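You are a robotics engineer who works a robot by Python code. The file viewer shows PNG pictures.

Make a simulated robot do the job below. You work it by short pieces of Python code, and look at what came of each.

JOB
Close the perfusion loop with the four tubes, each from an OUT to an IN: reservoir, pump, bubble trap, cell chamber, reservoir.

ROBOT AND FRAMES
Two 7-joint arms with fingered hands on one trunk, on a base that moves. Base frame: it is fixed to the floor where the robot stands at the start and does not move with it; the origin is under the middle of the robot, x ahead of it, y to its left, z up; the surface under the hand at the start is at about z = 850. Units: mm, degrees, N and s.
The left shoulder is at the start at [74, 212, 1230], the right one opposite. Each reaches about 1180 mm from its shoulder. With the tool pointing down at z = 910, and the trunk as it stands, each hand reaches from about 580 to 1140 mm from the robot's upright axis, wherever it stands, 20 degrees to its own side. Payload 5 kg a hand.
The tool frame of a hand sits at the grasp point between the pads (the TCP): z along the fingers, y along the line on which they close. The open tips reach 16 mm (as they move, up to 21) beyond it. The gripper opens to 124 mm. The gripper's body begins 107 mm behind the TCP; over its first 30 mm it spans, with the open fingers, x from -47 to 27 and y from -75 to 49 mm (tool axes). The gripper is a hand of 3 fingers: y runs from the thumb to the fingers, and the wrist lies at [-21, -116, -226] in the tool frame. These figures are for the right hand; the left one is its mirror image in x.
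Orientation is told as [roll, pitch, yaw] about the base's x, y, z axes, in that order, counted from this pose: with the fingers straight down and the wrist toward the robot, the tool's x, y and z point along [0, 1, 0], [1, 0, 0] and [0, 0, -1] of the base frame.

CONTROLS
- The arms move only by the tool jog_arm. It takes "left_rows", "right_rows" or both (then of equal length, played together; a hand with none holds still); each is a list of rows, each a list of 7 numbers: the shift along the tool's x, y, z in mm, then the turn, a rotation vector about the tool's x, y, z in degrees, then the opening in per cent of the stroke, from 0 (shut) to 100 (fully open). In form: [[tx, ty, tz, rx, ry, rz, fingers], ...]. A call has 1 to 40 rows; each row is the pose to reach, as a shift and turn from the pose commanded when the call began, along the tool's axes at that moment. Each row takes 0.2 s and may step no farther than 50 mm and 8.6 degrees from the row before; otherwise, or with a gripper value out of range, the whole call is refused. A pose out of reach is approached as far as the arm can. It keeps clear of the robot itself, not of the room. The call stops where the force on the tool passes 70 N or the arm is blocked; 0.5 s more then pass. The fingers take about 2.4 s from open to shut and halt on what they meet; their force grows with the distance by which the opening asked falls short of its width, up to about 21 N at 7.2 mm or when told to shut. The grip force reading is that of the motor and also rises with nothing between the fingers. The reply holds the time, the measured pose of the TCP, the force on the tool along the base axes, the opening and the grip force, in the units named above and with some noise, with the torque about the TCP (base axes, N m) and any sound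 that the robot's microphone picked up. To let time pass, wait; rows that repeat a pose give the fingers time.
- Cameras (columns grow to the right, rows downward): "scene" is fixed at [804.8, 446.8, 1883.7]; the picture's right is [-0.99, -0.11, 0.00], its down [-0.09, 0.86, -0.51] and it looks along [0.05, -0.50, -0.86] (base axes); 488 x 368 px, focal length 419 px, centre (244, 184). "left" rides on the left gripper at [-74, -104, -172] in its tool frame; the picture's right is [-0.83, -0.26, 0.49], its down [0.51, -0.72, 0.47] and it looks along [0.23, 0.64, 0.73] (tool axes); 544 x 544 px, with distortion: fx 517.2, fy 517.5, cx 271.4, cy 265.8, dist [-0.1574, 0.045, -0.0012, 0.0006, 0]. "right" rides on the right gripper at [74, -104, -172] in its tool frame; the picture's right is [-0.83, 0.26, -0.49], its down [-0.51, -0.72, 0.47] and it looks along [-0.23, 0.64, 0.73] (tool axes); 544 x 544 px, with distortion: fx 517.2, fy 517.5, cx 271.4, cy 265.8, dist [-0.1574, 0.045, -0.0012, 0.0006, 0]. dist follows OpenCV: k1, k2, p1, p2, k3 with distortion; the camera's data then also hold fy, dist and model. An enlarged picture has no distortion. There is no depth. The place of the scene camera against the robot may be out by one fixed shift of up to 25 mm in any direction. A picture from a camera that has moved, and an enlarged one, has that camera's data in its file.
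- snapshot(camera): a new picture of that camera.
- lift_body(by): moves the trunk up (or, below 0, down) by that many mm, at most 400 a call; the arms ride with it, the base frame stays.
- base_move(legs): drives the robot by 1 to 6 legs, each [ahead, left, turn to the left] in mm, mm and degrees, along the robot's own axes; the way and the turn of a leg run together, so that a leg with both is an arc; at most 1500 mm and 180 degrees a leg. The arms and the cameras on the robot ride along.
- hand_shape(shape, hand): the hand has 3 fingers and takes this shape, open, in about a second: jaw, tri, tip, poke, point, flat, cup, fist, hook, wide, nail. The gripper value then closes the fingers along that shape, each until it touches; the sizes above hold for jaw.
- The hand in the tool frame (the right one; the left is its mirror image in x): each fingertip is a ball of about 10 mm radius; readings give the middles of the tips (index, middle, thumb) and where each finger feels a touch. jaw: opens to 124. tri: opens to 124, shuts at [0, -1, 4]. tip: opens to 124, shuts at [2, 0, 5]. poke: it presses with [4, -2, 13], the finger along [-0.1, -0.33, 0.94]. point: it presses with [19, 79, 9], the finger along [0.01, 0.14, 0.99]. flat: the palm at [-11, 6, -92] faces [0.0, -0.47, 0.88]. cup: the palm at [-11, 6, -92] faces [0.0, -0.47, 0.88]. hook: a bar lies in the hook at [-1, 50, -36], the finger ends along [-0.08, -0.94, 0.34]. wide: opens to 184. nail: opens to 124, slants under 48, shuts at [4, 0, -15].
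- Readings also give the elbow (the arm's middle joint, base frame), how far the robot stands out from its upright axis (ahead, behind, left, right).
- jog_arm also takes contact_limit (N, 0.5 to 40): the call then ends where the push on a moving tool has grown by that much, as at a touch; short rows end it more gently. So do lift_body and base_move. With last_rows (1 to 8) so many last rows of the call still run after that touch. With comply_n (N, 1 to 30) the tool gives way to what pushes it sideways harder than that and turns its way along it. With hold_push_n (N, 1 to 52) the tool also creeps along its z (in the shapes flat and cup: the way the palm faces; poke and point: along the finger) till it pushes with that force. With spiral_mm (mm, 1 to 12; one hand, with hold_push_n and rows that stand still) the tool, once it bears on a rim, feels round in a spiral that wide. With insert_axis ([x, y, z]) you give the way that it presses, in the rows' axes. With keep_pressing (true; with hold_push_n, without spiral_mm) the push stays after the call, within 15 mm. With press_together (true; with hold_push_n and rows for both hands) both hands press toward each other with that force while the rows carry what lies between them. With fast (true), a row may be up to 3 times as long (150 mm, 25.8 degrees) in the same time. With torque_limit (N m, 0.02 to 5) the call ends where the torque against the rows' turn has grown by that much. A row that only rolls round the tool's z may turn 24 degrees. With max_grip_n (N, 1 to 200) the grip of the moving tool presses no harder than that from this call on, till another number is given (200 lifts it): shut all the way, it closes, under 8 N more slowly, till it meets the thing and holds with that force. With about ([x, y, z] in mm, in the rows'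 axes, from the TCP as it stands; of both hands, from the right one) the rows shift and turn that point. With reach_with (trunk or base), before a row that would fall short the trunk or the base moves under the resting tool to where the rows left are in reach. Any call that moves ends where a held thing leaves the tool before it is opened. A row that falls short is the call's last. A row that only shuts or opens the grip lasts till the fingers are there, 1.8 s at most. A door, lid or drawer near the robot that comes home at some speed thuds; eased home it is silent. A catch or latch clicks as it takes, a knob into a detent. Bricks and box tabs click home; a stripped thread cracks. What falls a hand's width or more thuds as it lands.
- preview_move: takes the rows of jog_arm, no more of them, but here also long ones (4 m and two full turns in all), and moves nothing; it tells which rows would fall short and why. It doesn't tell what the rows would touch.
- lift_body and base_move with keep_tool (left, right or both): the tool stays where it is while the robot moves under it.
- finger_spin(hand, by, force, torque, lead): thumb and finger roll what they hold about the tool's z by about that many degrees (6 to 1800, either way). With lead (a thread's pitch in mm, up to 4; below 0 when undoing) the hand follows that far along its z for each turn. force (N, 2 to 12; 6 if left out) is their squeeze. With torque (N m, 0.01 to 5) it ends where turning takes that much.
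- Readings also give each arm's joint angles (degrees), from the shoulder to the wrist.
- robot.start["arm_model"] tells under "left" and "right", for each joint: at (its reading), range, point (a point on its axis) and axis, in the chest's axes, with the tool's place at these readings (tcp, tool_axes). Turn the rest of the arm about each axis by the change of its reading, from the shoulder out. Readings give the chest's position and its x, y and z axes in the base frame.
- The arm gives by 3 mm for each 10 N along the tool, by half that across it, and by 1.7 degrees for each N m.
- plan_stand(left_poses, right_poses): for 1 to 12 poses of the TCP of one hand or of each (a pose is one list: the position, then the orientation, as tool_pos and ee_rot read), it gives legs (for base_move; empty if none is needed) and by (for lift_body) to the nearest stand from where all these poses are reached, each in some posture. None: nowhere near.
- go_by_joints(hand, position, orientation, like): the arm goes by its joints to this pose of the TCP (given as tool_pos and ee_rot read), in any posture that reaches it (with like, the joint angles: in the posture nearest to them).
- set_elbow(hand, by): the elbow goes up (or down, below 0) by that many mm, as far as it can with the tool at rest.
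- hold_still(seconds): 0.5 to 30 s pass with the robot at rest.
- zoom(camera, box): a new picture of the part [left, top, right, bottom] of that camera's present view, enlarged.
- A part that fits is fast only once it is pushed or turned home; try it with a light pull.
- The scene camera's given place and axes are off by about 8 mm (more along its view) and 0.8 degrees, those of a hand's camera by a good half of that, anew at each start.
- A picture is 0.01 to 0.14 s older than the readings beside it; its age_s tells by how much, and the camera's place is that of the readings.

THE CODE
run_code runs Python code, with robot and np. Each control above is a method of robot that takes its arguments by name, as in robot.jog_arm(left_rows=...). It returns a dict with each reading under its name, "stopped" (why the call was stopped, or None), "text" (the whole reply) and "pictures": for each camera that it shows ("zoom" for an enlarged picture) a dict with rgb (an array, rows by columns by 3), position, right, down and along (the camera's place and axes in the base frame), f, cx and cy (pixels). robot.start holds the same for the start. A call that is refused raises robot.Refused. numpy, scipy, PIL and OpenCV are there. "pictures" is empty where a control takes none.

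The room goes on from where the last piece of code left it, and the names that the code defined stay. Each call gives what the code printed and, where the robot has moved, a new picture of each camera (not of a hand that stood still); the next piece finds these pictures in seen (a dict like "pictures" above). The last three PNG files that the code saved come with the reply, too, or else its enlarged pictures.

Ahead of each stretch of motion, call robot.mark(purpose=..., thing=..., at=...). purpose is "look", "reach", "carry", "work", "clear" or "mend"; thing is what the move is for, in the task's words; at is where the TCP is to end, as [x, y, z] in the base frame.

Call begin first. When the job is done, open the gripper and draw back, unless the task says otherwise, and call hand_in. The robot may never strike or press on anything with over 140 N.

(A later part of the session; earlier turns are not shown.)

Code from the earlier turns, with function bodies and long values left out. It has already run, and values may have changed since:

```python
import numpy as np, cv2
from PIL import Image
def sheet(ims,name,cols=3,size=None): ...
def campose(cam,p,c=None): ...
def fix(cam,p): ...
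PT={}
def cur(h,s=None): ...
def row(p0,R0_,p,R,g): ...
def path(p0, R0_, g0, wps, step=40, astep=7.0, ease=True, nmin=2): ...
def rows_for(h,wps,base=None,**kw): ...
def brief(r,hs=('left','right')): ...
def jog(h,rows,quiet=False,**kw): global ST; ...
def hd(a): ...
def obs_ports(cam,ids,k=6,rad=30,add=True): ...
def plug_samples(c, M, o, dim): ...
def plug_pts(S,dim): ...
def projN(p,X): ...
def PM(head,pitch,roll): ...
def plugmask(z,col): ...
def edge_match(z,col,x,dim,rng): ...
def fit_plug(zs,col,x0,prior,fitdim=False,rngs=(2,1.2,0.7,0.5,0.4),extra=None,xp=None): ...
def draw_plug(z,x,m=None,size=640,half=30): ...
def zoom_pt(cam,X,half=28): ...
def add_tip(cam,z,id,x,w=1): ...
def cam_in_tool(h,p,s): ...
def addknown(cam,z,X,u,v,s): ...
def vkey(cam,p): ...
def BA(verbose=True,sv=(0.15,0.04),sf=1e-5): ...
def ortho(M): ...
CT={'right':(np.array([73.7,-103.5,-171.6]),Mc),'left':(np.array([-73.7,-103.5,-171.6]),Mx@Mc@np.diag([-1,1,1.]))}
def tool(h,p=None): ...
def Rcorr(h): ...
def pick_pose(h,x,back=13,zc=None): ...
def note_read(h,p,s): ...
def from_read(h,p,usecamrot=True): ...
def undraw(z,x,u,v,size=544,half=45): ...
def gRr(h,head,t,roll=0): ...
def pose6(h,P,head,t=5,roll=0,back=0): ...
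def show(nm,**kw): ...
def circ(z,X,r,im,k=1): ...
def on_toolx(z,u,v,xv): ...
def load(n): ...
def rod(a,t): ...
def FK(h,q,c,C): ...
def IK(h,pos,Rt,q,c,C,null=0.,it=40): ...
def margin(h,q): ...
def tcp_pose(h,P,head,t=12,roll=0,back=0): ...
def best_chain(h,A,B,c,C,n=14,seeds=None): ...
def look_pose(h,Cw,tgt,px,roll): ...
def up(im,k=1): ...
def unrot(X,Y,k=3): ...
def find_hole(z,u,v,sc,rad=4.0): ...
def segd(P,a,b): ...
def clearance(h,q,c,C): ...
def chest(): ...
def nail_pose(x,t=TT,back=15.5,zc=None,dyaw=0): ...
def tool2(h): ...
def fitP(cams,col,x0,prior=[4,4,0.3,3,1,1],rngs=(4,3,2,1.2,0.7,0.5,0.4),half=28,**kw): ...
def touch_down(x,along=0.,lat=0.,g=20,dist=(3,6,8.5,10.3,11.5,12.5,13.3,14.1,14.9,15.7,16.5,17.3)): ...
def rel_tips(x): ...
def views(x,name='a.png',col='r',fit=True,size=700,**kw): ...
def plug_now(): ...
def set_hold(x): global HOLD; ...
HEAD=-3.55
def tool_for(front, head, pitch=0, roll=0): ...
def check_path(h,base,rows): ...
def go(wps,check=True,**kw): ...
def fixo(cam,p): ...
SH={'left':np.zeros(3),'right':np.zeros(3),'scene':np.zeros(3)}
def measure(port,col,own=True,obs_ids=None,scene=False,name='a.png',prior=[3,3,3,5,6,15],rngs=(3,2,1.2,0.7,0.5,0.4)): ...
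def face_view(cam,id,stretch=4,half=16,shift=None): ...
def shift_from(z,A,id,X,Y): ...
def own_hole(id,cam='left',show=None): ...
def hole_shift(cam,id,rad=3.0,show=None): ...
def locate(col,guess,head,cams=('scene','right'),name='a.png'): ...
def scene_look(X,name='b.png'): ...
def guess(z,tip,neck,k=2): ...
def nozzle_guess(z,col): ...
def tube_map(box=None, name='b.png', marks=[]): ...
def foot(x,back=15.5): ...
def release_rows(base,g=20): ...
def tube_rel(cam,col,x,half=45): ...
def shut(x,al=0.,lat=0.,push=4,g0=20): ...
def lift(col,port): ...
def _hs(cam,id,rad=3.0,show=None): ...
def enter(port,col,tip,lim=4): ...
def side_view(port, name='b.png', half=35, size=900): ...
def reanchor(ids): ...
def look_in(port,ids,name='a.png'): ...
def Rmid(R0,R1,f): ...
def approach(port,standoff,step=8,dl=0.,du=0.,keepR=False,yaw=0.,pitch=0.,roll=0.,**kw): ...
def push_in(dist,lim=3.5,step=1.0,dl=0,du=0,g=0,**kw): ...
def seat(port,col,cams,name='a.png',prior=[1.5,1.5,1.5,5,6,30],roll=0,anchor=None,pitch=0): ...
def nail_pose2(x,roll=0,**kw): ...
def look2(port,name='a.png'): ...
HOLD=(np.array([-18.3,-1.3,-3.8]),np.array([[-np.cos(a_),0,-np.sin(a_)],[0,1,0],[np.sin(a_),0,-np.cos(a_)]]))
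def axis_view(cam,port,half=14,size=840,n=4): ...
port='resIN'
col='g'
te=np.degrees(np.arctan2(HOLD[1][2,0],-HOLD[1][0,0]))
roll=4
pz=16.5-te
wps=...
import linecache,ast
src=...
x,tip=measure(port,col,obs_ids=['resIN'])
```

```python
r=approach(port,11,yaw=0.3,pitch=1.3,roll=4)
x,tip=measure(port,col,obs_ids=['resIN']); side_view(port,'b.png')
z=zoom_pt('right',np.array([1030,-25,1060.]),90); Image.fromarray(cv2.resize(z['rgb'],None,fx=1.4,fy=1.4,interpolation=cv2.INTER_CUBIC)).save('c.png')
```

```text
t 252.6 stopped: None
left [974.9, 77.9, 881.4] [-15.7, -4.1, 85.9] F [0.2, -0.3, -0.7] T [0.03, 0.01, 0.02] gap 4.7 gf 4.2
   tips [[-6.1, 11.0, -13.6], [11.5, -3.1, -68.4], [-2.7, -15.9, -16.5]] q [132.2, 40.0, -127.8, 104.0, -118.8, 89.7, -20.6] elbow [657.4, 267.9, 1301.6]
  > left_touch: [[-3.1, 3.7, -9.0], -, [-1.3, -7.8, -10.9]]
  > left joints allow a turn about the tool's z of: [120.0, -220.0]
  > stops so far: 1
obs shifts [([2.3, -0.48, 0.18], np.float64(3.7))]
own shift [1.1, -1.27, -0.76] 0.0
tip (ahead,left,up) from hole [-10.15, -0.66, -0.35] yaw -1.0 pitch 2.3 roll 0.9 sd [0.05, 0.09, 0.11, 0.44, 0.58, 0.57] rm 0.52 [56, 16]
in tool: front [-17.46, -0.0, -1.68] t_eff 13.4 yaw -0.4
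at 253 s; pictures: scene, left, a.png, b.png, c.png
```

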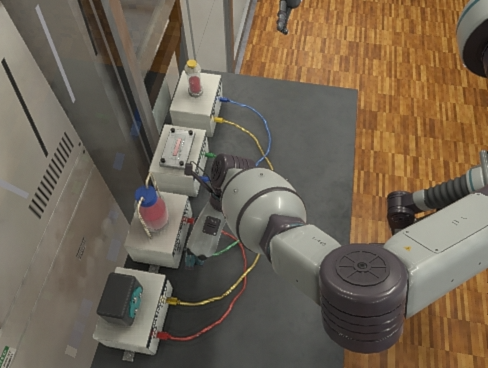

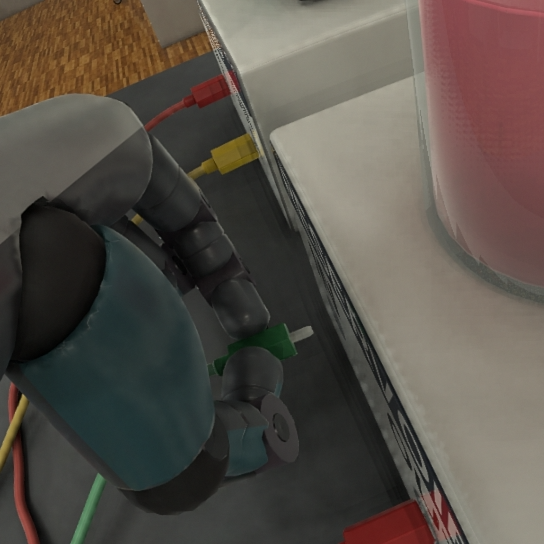

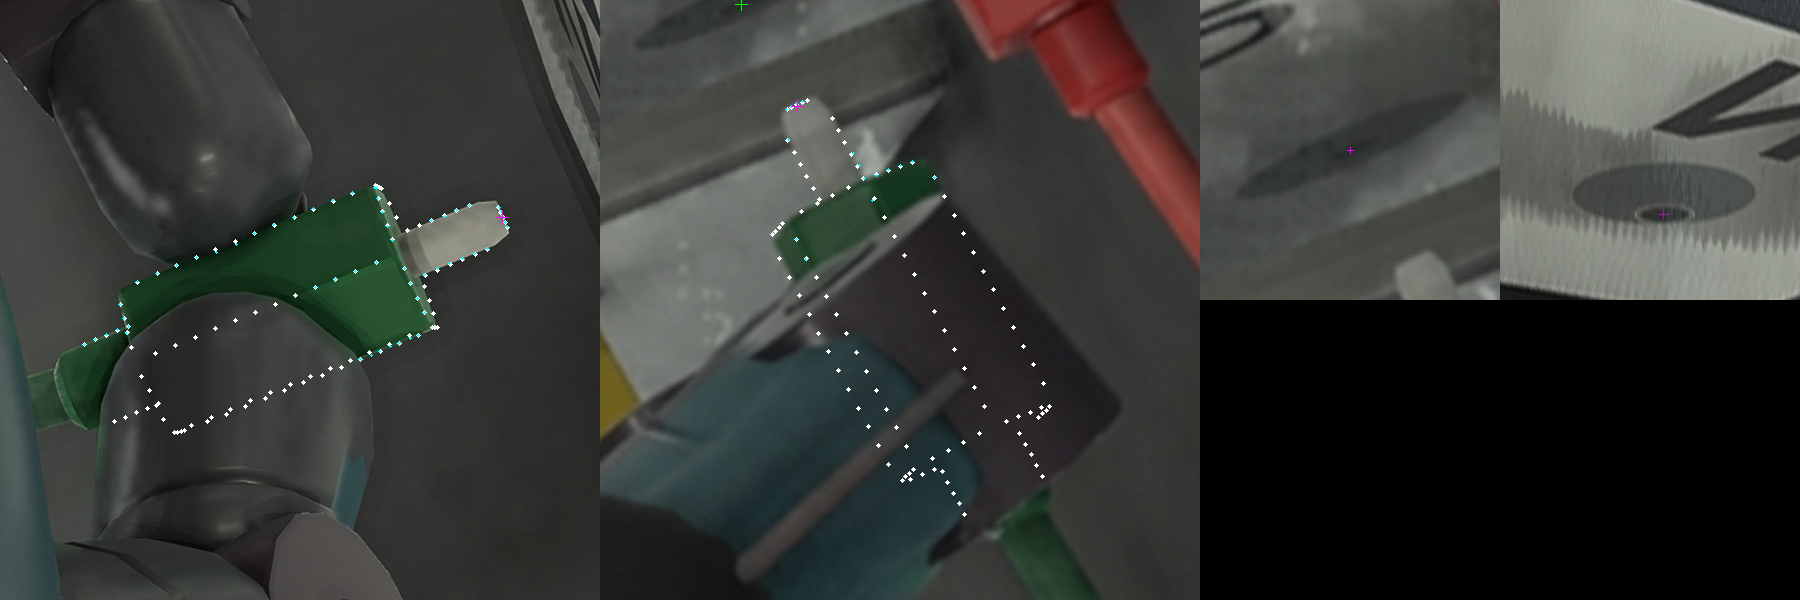

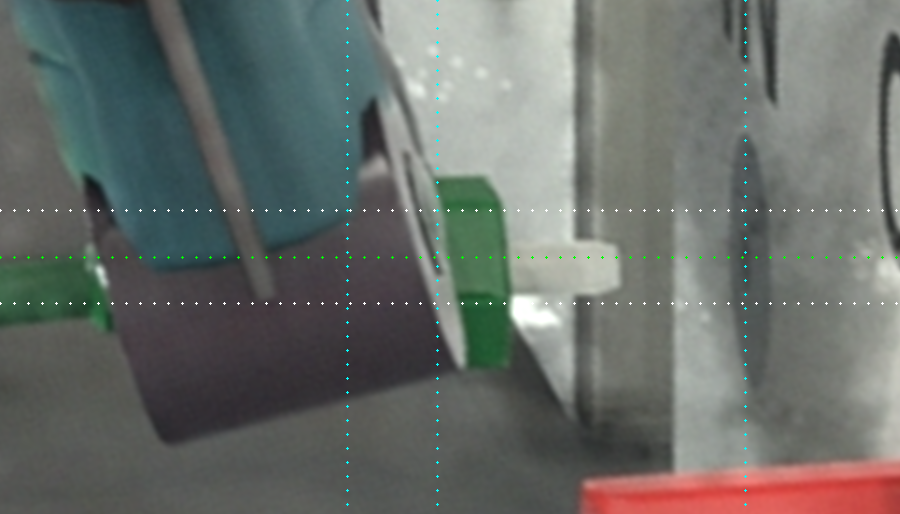

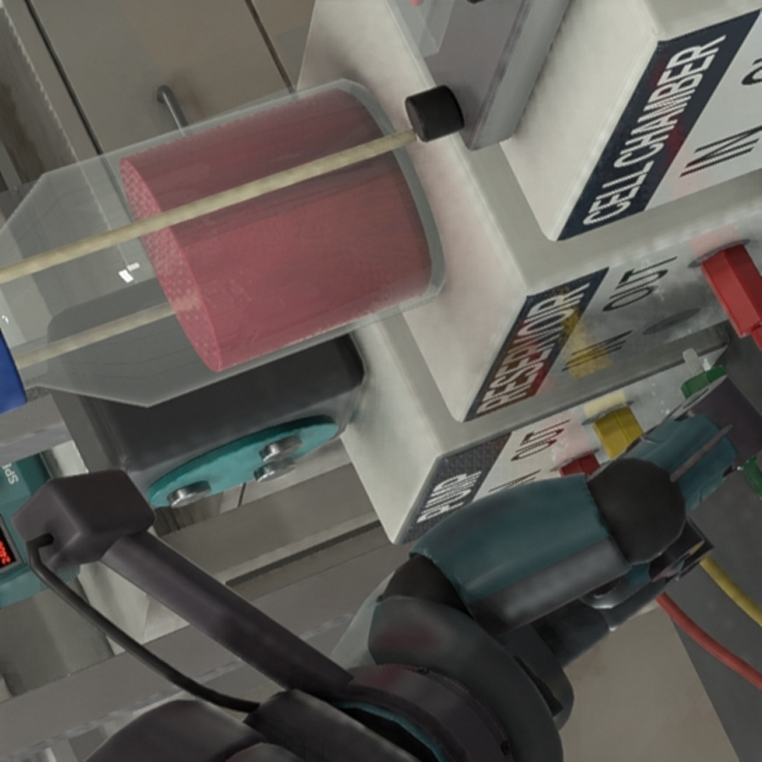

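```python
r=enter(port,col,tip)
look2(port)
```

```text
t 255.2 stopped: stopped in row 10 (left hand): the force on the tool changed by as much as was asked; the commanded pose now lies on the row's line, as far along as the tool got
left [988.3, 78.1, 879.7] [-15.8, -3.9, 85.7] F [-1.4, -0.8, -0.9] T [0.0, 0.0, -0.03] gap 4.3 gf 9.2
   tips [[-6.1, 11.0, -13.6], [12.0, -2.8, -71.4], [-3.1, -16.0, -16.6]] q [131.8, 39.2, -127.4, 101.8, -118.7, 89.0, -21.9] elbow [661.9, 260.4, 1302.5]
  > left_touch: [[-5.5, 4.4, -8.1], -, [-3.7, -8.2, -8.7]]
  > left joints allow a turn about the tool's z of: [120.0, -220.0]
  > stops so far: 1
  > stopped in row 10 (left hand): the force on the tool changed by as much as was asked; the commanded pose now lies on the row's line, as far along as the tool got
moved [13.4  1.  -1.7] by cam [14.7  0.7 -0.5] standoff was 10.2
at 255 s; pictures: scene, left, a.png
```

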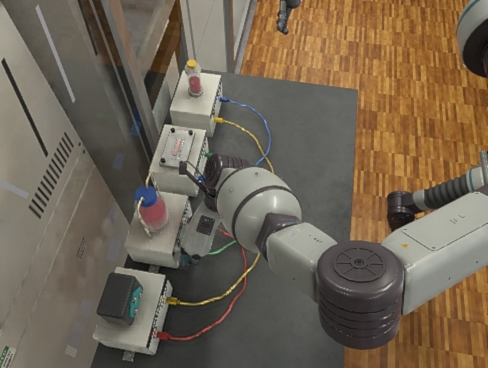

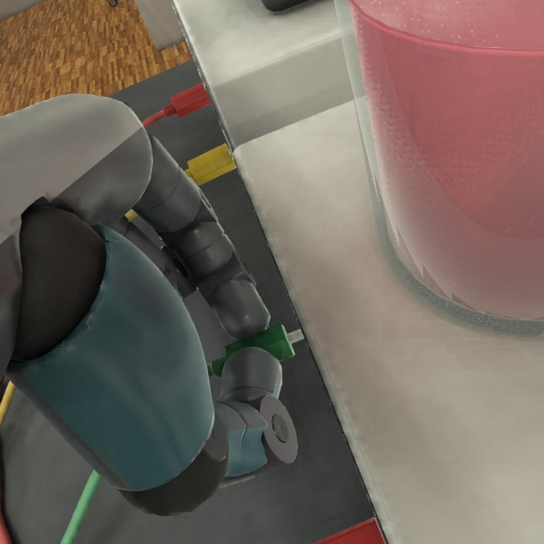

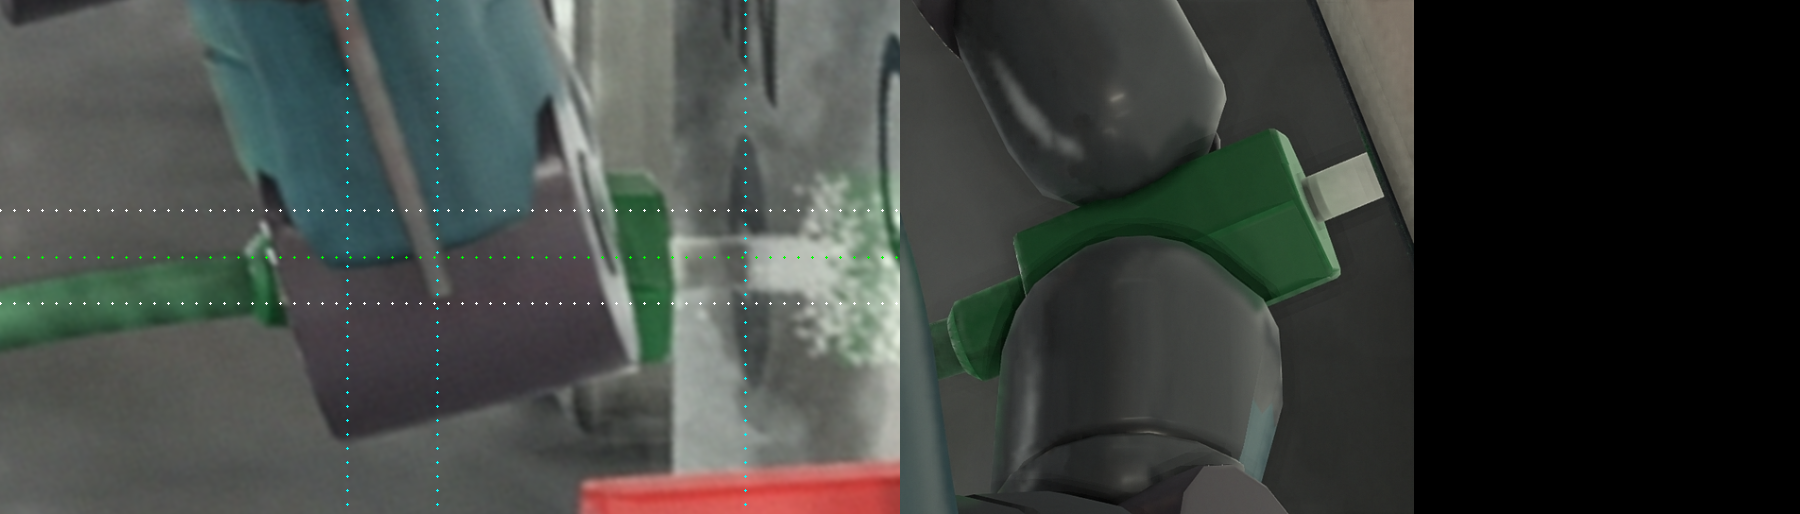

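```python
r=push_in(13,lim=14,step=1.3,du=1.2,max_grip_n=16)
look2(port)
```

```text
t 257.5 stopped: None
left [997.1, 78.1, 882.9] [-15.7, -4.0, 85.8] F [-12.5, -0.3, -1.5] T [0.01, -0.07, -0.02] gap 3.7 gf 15.6
   tips [[-6.1, 11.0, -13.6], [12.0, -2.8, -71.4], [-0.6, -14.5, -17.4]] q [131.4, 38.5, -127.0, 100.1, -118.3, 88.7, -22.9] elbow [667.0, 256.0, 1300.6]
  > left_touch: [[-5.6, 4.0, -6.5], -, [-2.7, -7.5, -8.7]]
  > left joints allow a turn about the tool's z of: [120.0, -220.0]
  > heard: snap
  > stops so far: 1
moved [8.8 0.5 3.2] by cam [ 8.4 -0.8  1. ]
at 258 s; pictures: scene, left, a.png
```

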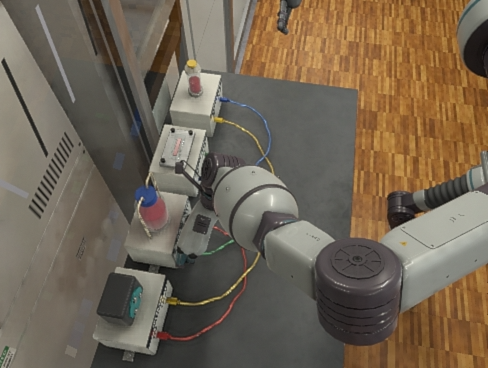

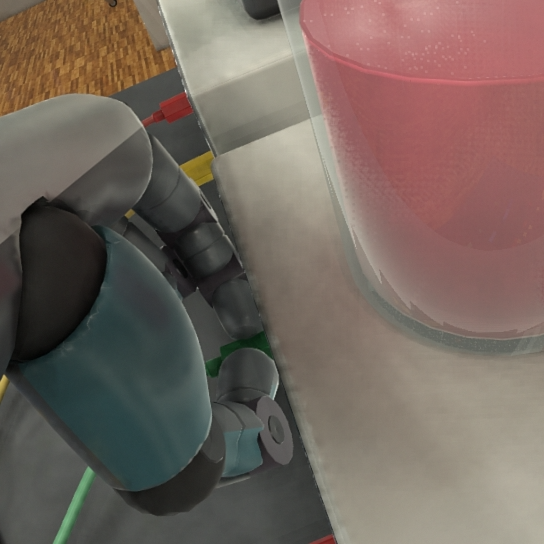

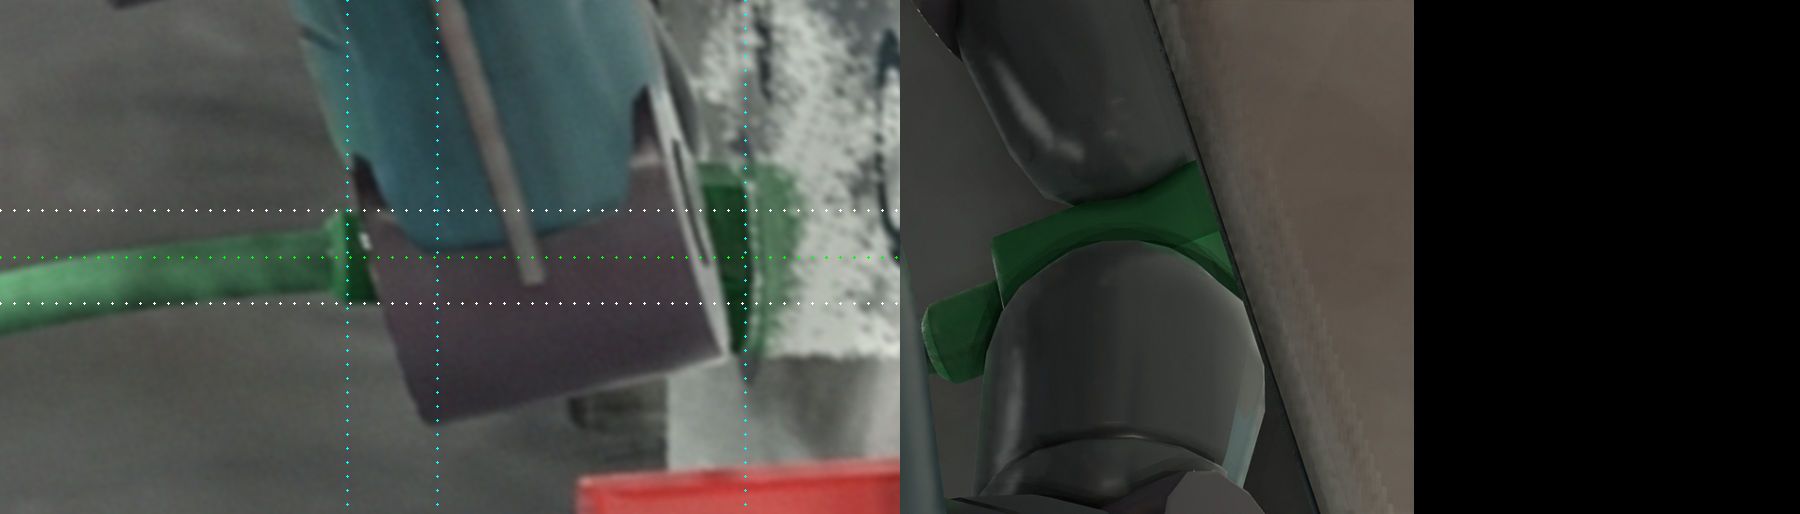

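```python
r=push_in(-9.3,lim=None,step=1.6,max_grip_n=10)
look2(port)
```

```text
t 258.9 stopped: None
left [995.7, 76.8, 882.3] [-15.7, -4.0, 85.7] F [2.6, -1.5, -4.3] T [0.05, 0.12, -0.01] gap 3.7 gf 9.6
   tips [[-6.1, 11.0, -13.6], [12.0, -2.8, -71.4], [-4.0, -16.7, -16.2]] q [131.6, 39.0, -127.0, 100.9, -118.5, 89.0, -22.6] elbow [666.0, 258.8, 1298.3]
  > left_touch: [[-6.4, 3.4, -6.5], -, [-7.3, -8.8, -8.0]]
  > left joints allow a turn about the tool's z of: [120.0, -220.0]
  > stops so far: 1
moved [-1.3 -1.4 -0.6] by cam [-1.2 -0.3 -0.9]
at 259 s; pictures: scene, a.png
```

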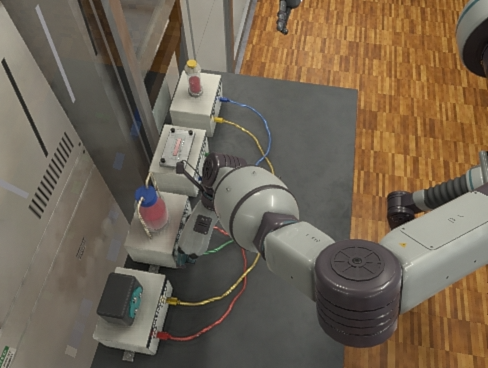

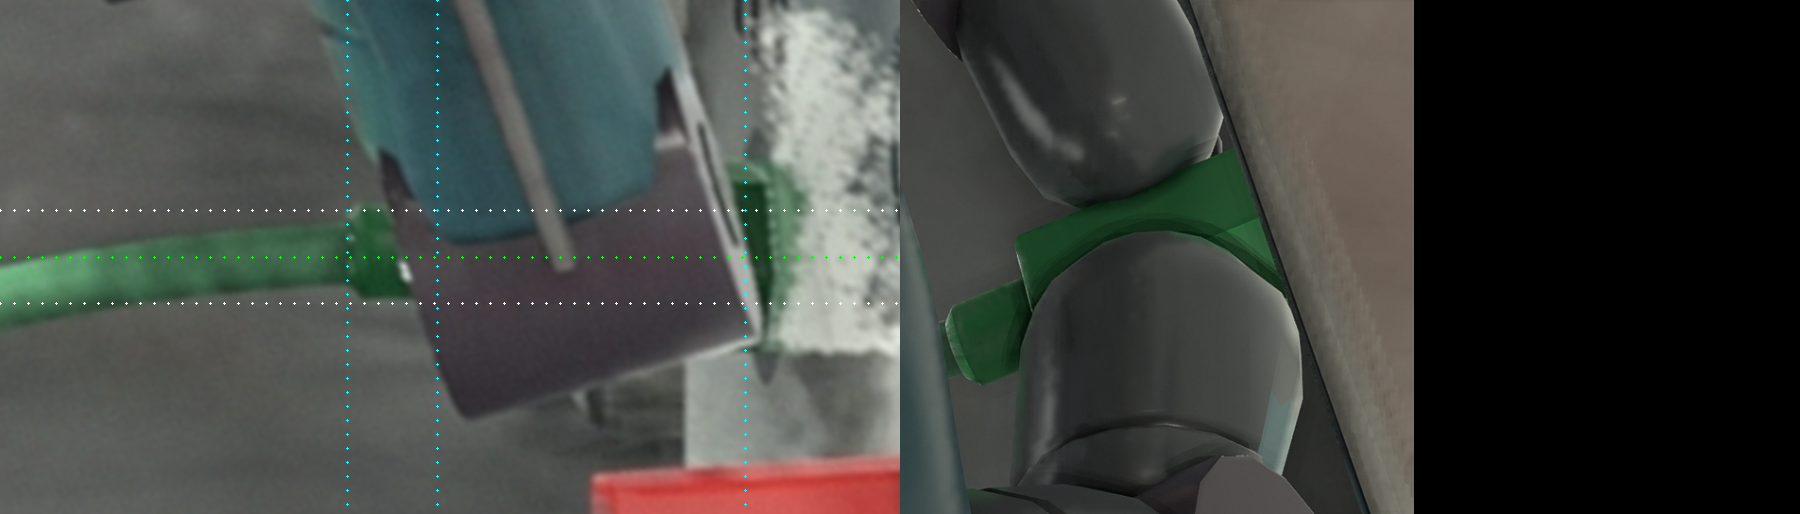

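```python
base=tool2('left'); p0,R=base
pe=np.array([770,110,1000.])
robot.mark(purpose='clear',thing='green tube plug in reservoir IN',at=pe.tolist())
r=jog('left',release_rows(base),max_grip_n=5)
assert r['left_finger_gap']>19
p0,R=tool2('left')
wps=[(p0+[-14,0,22],R,20),(p0+[-62,4,60],R,30),(pe,R,100)]
r=go(wps,step=32,astep=7)
tube_map(None,'c.png')
```

```text
t 261.6 stopped: None
left [995.0, 78.7, 883.5] [-15.8, -4.0, 85.7] F [-0.6, 0.3, -1.0] T [0.01, 0.02, -0.03] gap 24.3 gf 0.0
   tips [[-3.8, 21.8, -14.2], [12.3, -4.3, -57.2], [-2.6, -22.6, -16.4]] q [131.6, 39.0, -127.0, 100.9, -118.6, 89.0, -22.6] elbow [664.6, 258.3, 1299.9]
  > left_mean force: [0.1, -0.01, 0.36]
  > right_mean force: [-0.02, -0.08, -0.41]
  > left joints allow a turn about the tool's z of: [120.0, -220.0]
  > stops so far: 1
rows 11 clear {'wrist': 93, 'cam': 39, 'bulb': 167, 'flange': 69} margin 6 elbow y max 377 q end [ 148.   59. -129.  138. -115.  106.  -15.]
t 264.3 stopped: None
left [768.7, 107.0, 998.8] [-15.8, -3.9, 85.8] F [-0.4, 0.1, -0.7] T [-0.01, 0.01, 0.0] gap 68.0 gf 0.1
   tips [[-0.4, 48.3, 4.0], [12.3, -4.3, -57.2], [-1.3, -49.3, 2.8]] q [147.6, 58.8, -127.8, 137.8, -115.2, 105.9, -14.7] elbow [529.0, 375.4, 1343.9]
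  > left joints allow a turn about the tool's z of: [20.0, -220.0]
  > stops so far: 1
at 266 s; pictures: scene, left, c.png
```

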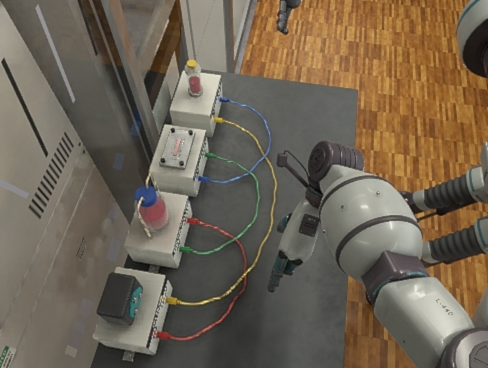

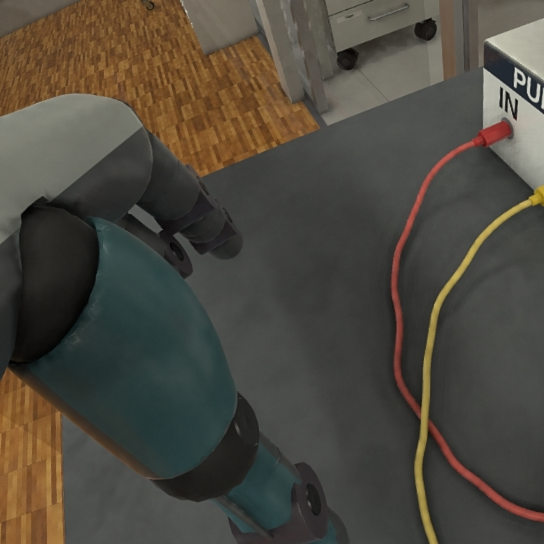

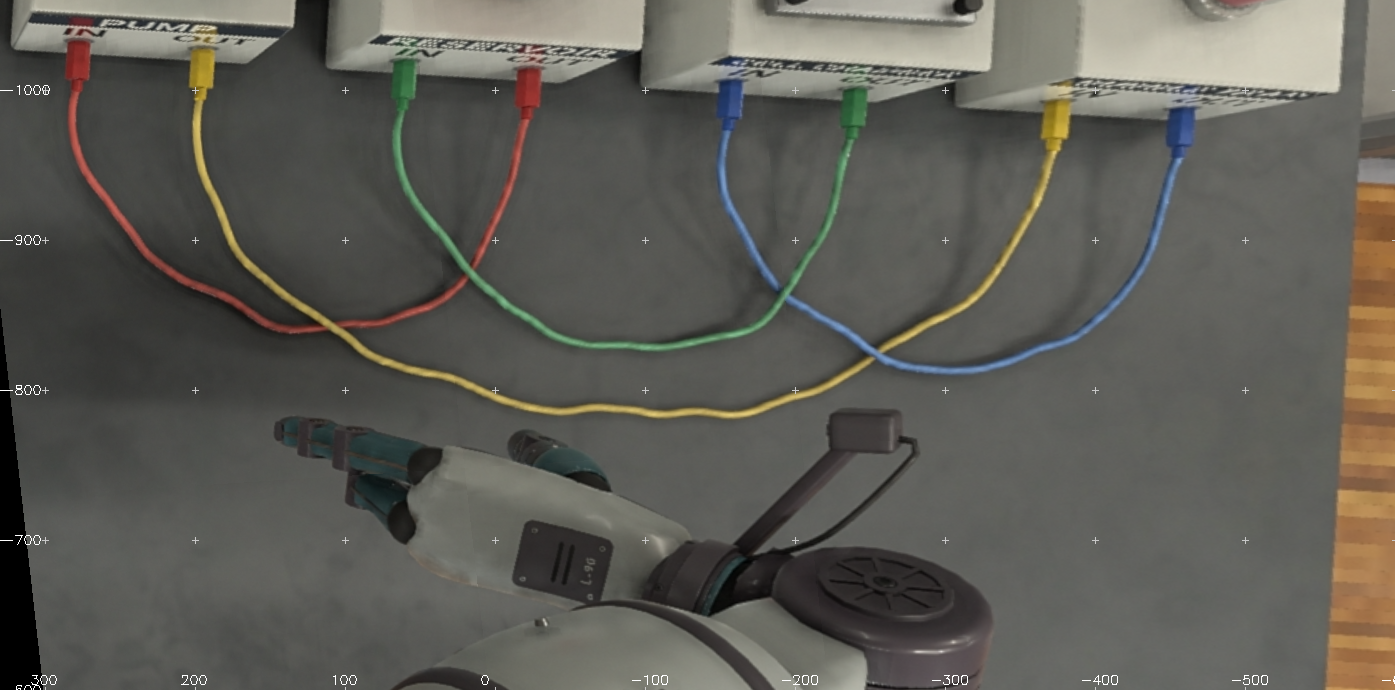

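```python
COL={'pumpIN':'r','pumpOUT':'y','resIN':'g','resOUT':'r','cellIN':'b','cellOUT':'g','bubIN':'y','bubOUT':'b'}
SH['right']=np.zeros(3); ims=[]
for p_,c_ in COL.items():
    im=side_view(p_,None,size=450); cv2.putText(im,p_,(5,20),0,0.7,(255,255,255),2); ims.append(im)
sheet(ims,'a.png',4)
ims=[]
for p_,c_ in COL.items():
    x_,im=seat(p_,c_,['scene'],pitch=4,prior=[1.5,1.5,0.3,5,6,30]); im=im[0]; cv2.putText(im,p_,(5,25),0,0.8,(255,255,255),2); ims.append(cv2.resize(im,(450,450)))
sheet(ims,'b.png',4)
z=zoom_pt('right',np.array([990,-230,900.]),190); Image.fromarray(cv2.resize(np.rot90(z['rgb'],-1),None,fx=2,fy=2,interpolation=cv2.INTER_CUBIC)).save('c.png')
```

```text
pumpIN front [-0.22, -0.14, -0.03] yaw 1.5 pitch 5.4 roll -5.2 sd [0.09, 0.08, 0.3, 0.2, 0.64, 0.56] rm 0.67 [77]
pumpOUT front [-0.69, -0.06, -0.0] yaw 1.2 pitch 5.2 roll -4.3 sd [0.09, 0.09, 0.3, 0.23, 0.75, 0.54] rm 0.71 [85]
resIN front [0.33, -0.01, 0.01] yaw 1.1 pitch 2.8 roll -0.5 sd [0.09, 0.13, 0.3, 0.28, 0.64, 0.64] rm 0.6 [67]
resOUT front [-0.24, -0.15, -0.04] yaw 2.6 pitch 6.2 roll -10.2 sd [0.09, 0.15, 0.3, 0.33, 0.69, 0.53] rm 0.63 [77]
cellIN front [0.58, 0.23, 0.04] yaw 2.0 pitch 3.3 roll -2.1 sd [0.09, 0.19, 0.3, 0.39, 0.62, 0.49] rm 0.72 [80]
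cellOUT front [-0.06, 0.03, -0.01] yaw 0.7 pitch 4.1 roll -5.1 sd [0.1, 0.21, 0.3, 0.46, 0.71, 0.54] rm 0.51 [56]
bubIN front [0.26, 0.01, 0.06] yaw 1.9 pitch 4.8 roll -9.6 sd [0.09, 0.25, 0.3, 0.5, 0.62, 0.4] rm 0.7 [91]
bubOUT front [0.73, -0.11, 0.04] yaw 0.2 pitch 1.9 roll -9.6 sd [0.08, 0.27, 0.3, 0.48, 0.54, 0.39] rm 0.57 [90]
at 285 s; pictures: a.png, b.png, c.png
```

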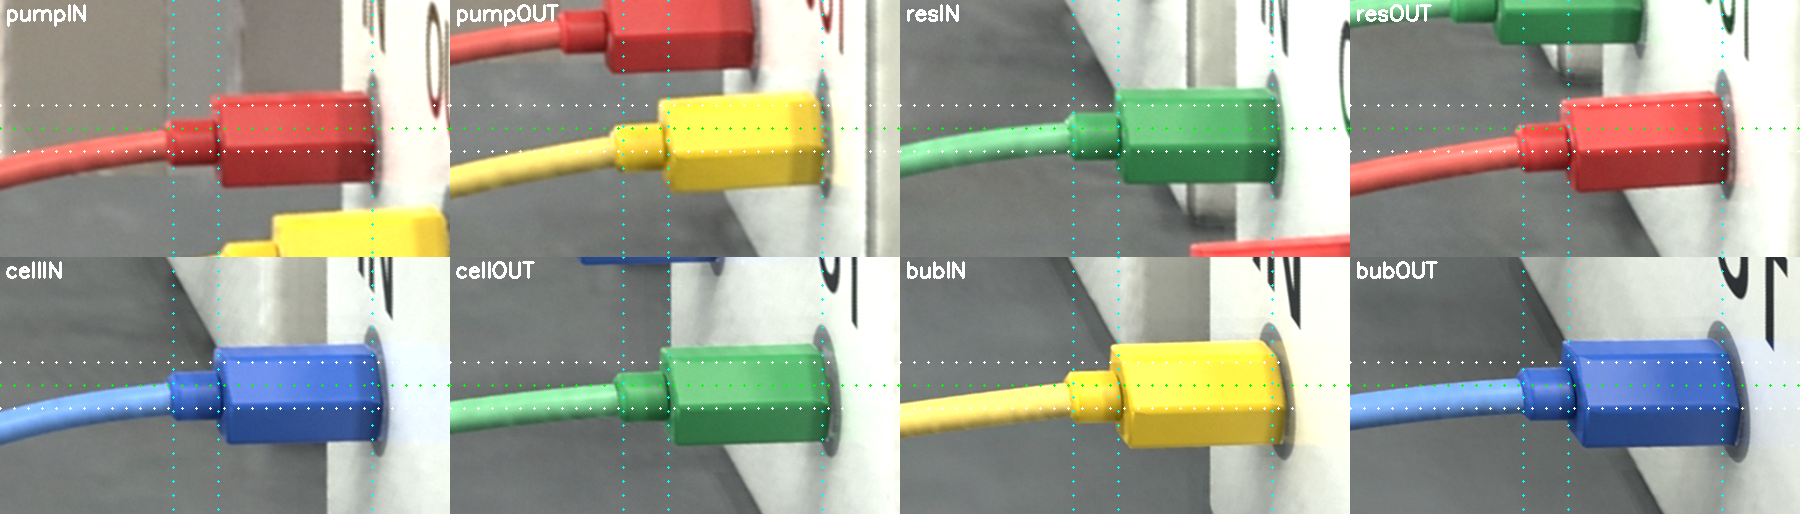

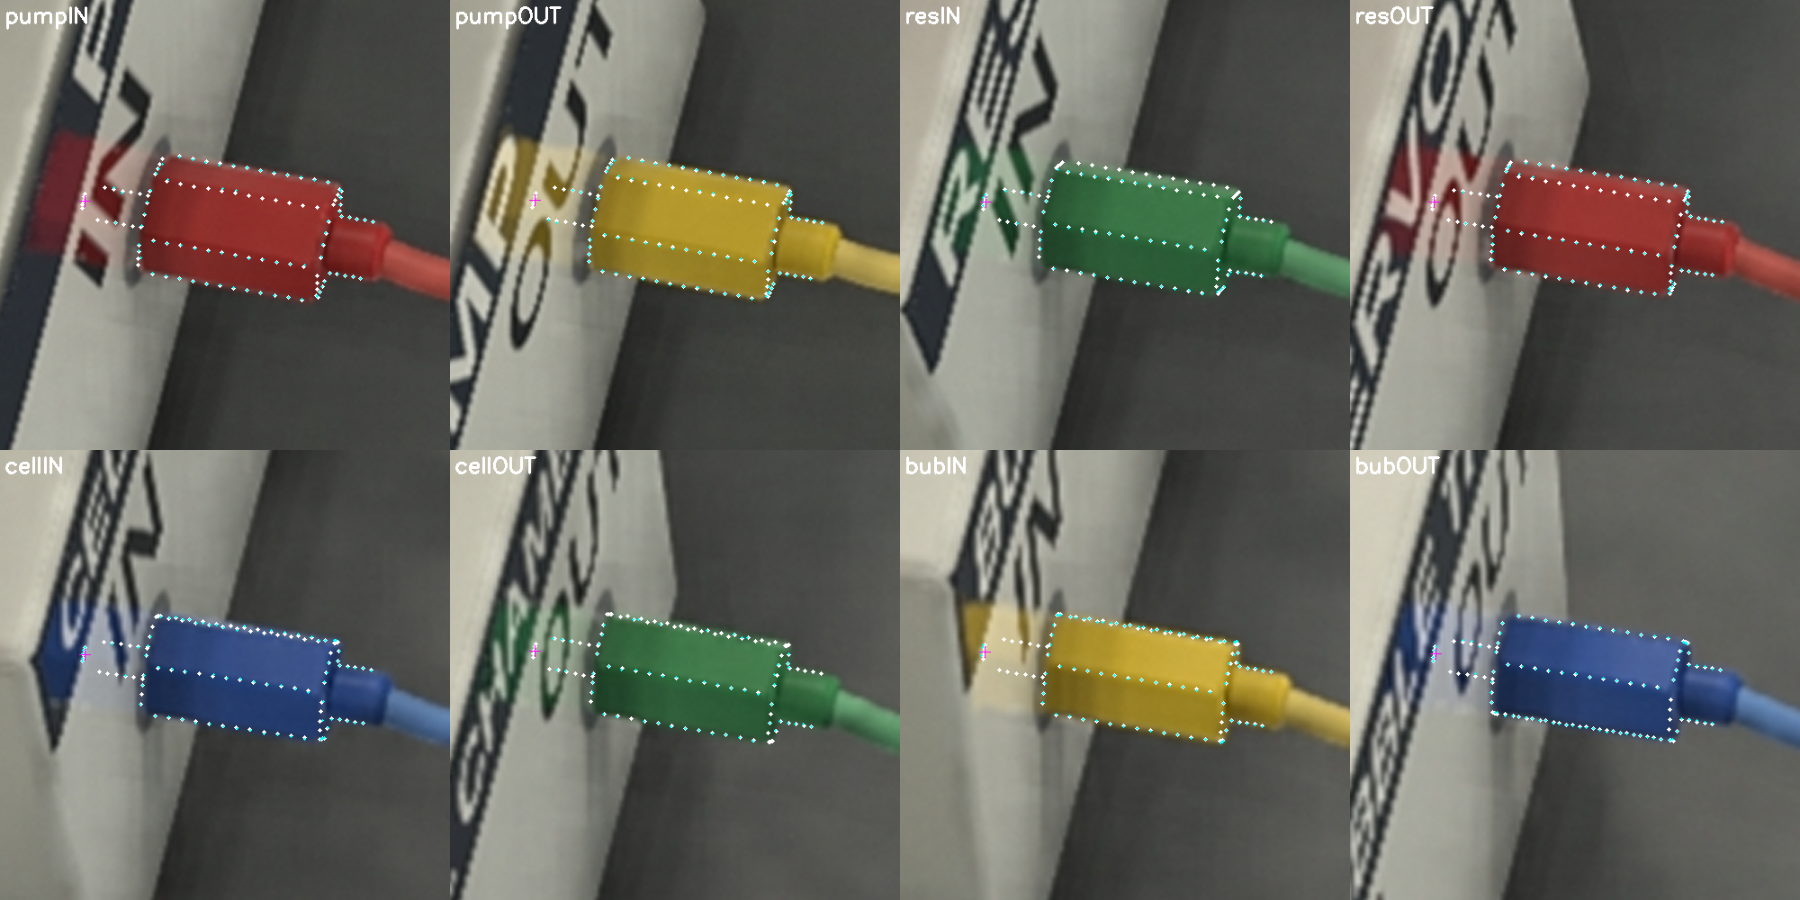

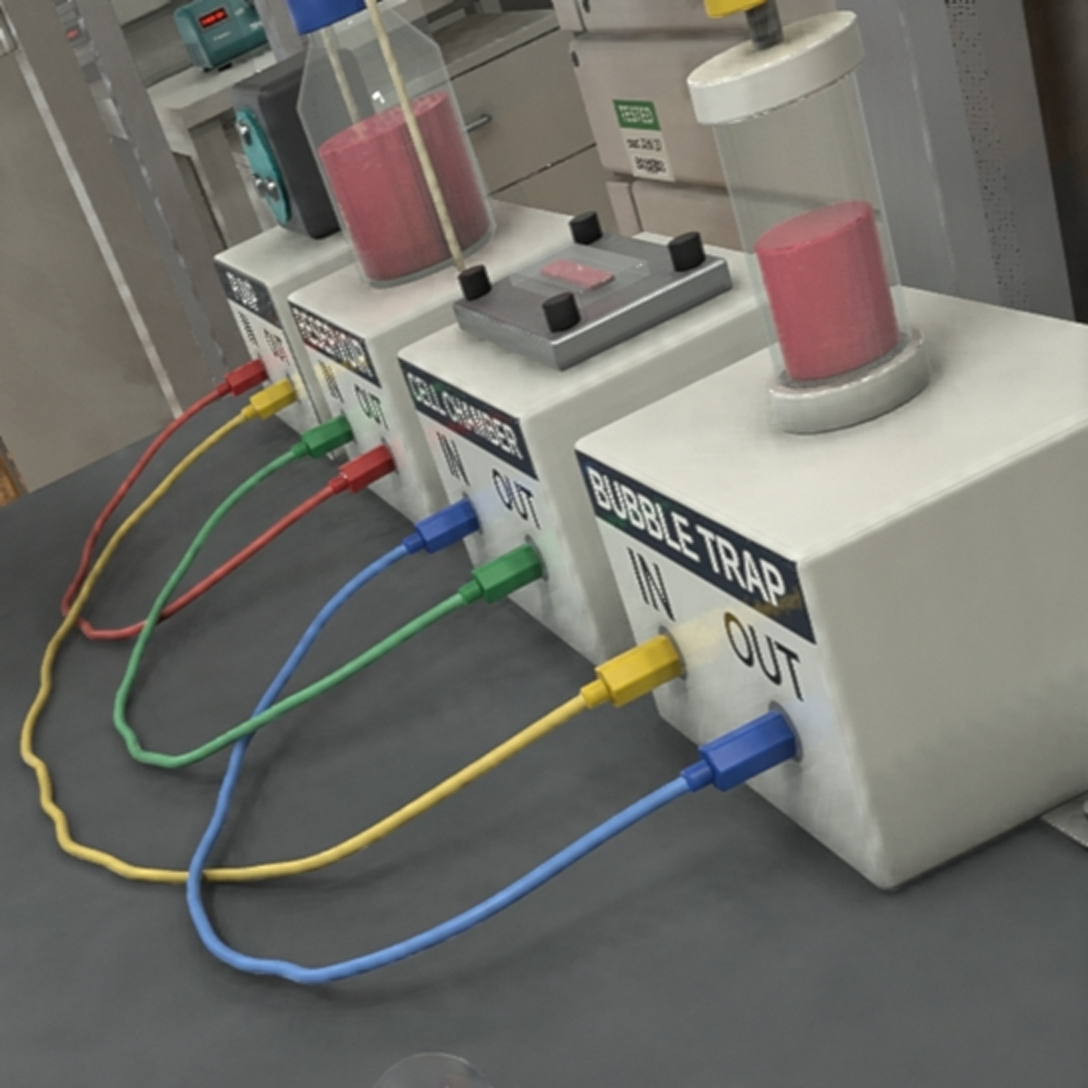

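```python
sheet([axis_view('right','pumpOUT',half=14,size=600),axis_view('right','pumpIN',half=14,size=600),axis_view('right','resOUT',half=14,size=600),axis_view('scene','pumpOUT',half=14,size=600),axis_view('scene','pumpIN',half=14,size=600),axis_view('scene','resOUT',half=14,size=600)],'a.png',3)
```

```text
right picture-up in (ahead,left,up): [-0.   0.2  1. ] px/mm 21.428571428571427
right picture-up in (ahead,left,up): [0.  0.2 1. ] px/mm 21.428571428571427
right picture-up in (ahead,left,up): [0.  0.3 1. ] px/mm 21.428571428571427
scene picture-up in (ahead,left,up): [-0.  -1.   0.2] px/mm 21.428571428571427
scene picture-up in (ahead,left,up): [ 0.  -1.   0.1] px/mm 21.428571428571427
scene picture-up in (ahead,left,up): [-0.  -0.9  0.4] px/mm 21.428571428571427
at 298 s; pictures: a.png
```

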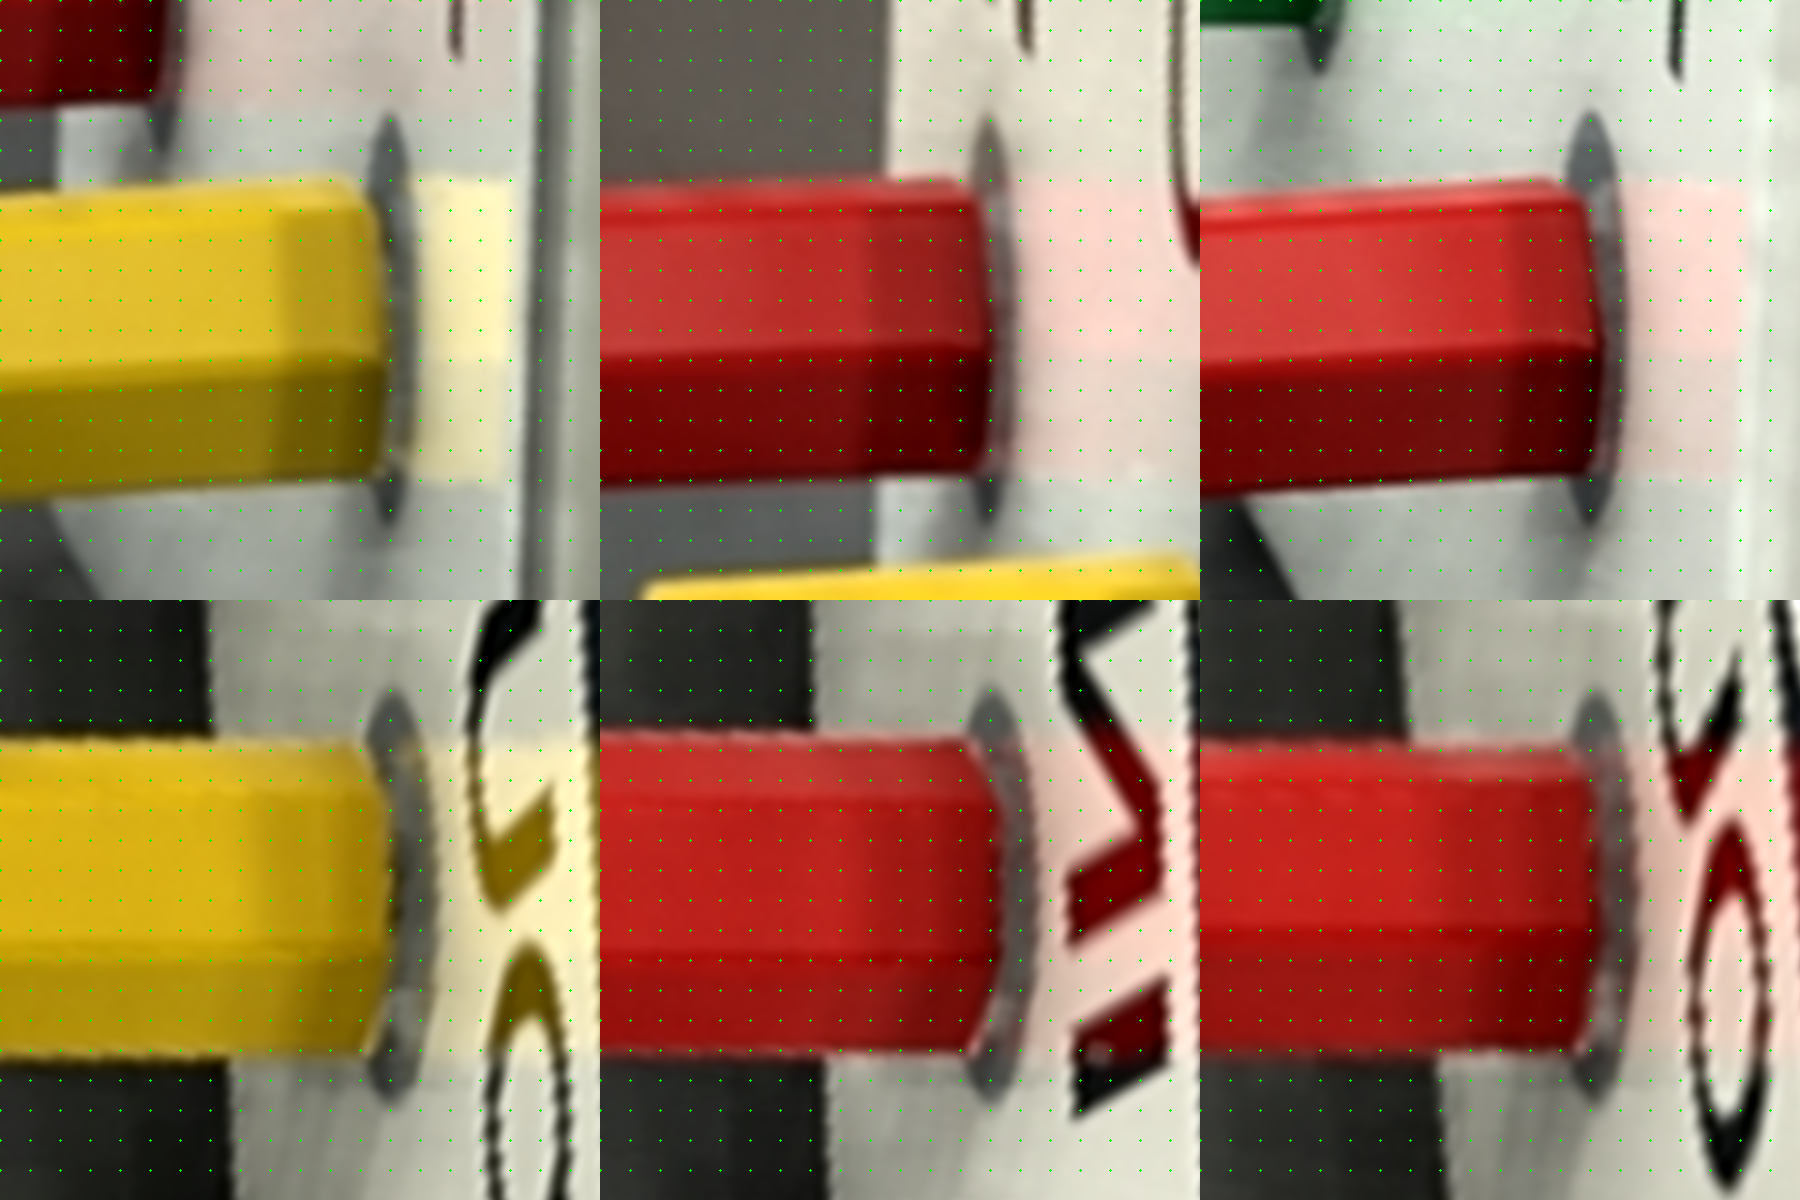

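```python
r=robot.snapshot(camera='scene'); print(r['text'][:1500])
for p_,c_ in COL.items(): seat(p_,c_,['scene'],pitch=4,prior=[1.5,1.5,0.3,5,6,30])
Image.fromarray(cv2.resize(r['pictures']['scene']['rgb'],None,fx=2,fy=2,interpolation=cv2.INTER_CUBIC)).save('a.png')
```

```text
taken
pumpIN front [-0.21, -0.15, -0.03] yaw 1.5 pitch 5.4 roll -4.9 sd [0.09, 0.07, 0.3, 0.19, 0.64, 0.55] rm 0.66 [77]
pumpOUT front [-0.69, -0.05, -0.01] yaw 1.2 pitch 5.2 roll -4.4 sd [0.09, 0.09, 0.3, 0.23, 0.76, 0.55] rm 0.71 [84]
resIN front [0.45, -0.05, 0.01] yaw 1.3 pitch 3.7 roll -0.6 sd [0.08, 0.13, 0.3, 0.27, 0.62, 0.58] rm 0.5 [69]
resOUT front [-0.18, -0.13, -0.03] yaw 2.9 pitch 6.9 roll -10.6 sd [0.08, 0.15, 0.3, 0.32, 0.66, 0.52] rm 0.59 [75]
cellIN front [0.61, 0.23, 0.05] yaw 2.0 pitch 3.2 roll -2.0 sd [0.08, 0.19, 0.3, 0.38, 0.6, 0.51] rm 0.76 [82]
cellOUT front [0.05, 0.02, -0.01] yaw 0.9 pitch 4.3 roll -5.4 sd [0.1, 0.21, 0.3, 0.45, 0.68, 0.58] rm 0.64 [59]
bubIN front [0.27, 0.03, 0.03] yaw 1.6 pitch 4.3 roll -9.5 sd [0.09, 0.24, 0.3, 0.47, 0.59, 0.39] rm 0.68 [89]
bubOUT front [0.74, -0.13, 0.05] yaw 0.1 pitch 1.9 roll -9.7 sd [0.08, 0.27, 0.3, 0.49, 0.55, 0.39] rm 0.56 [90]
at 311 s; pictures: a.png
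```

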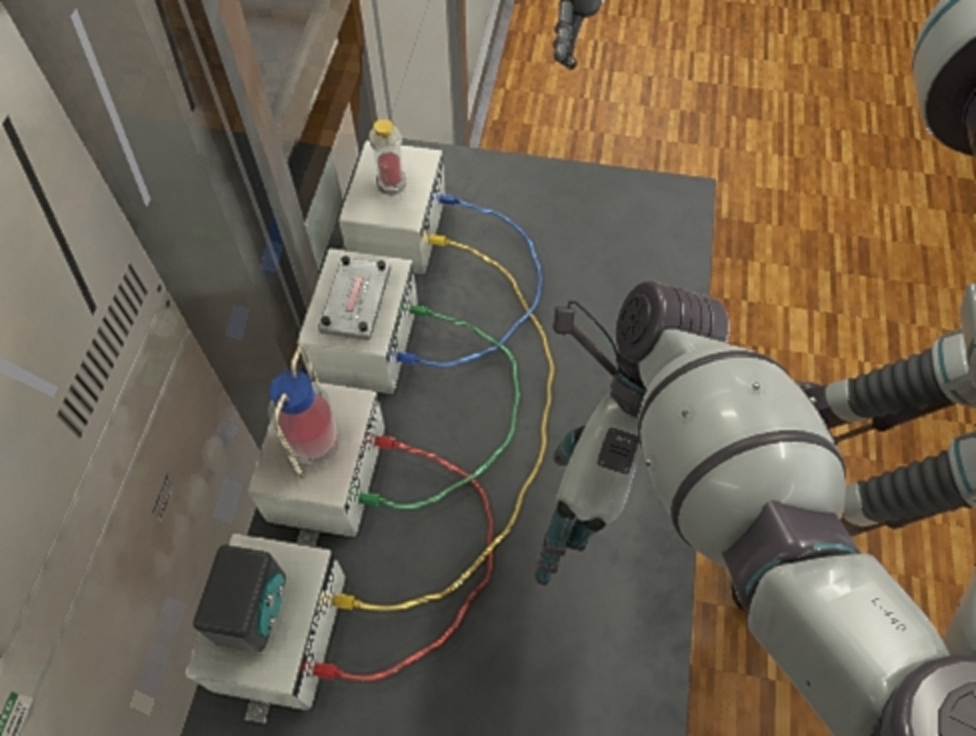

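Request:
hand_in()

```text
Handed in.
```

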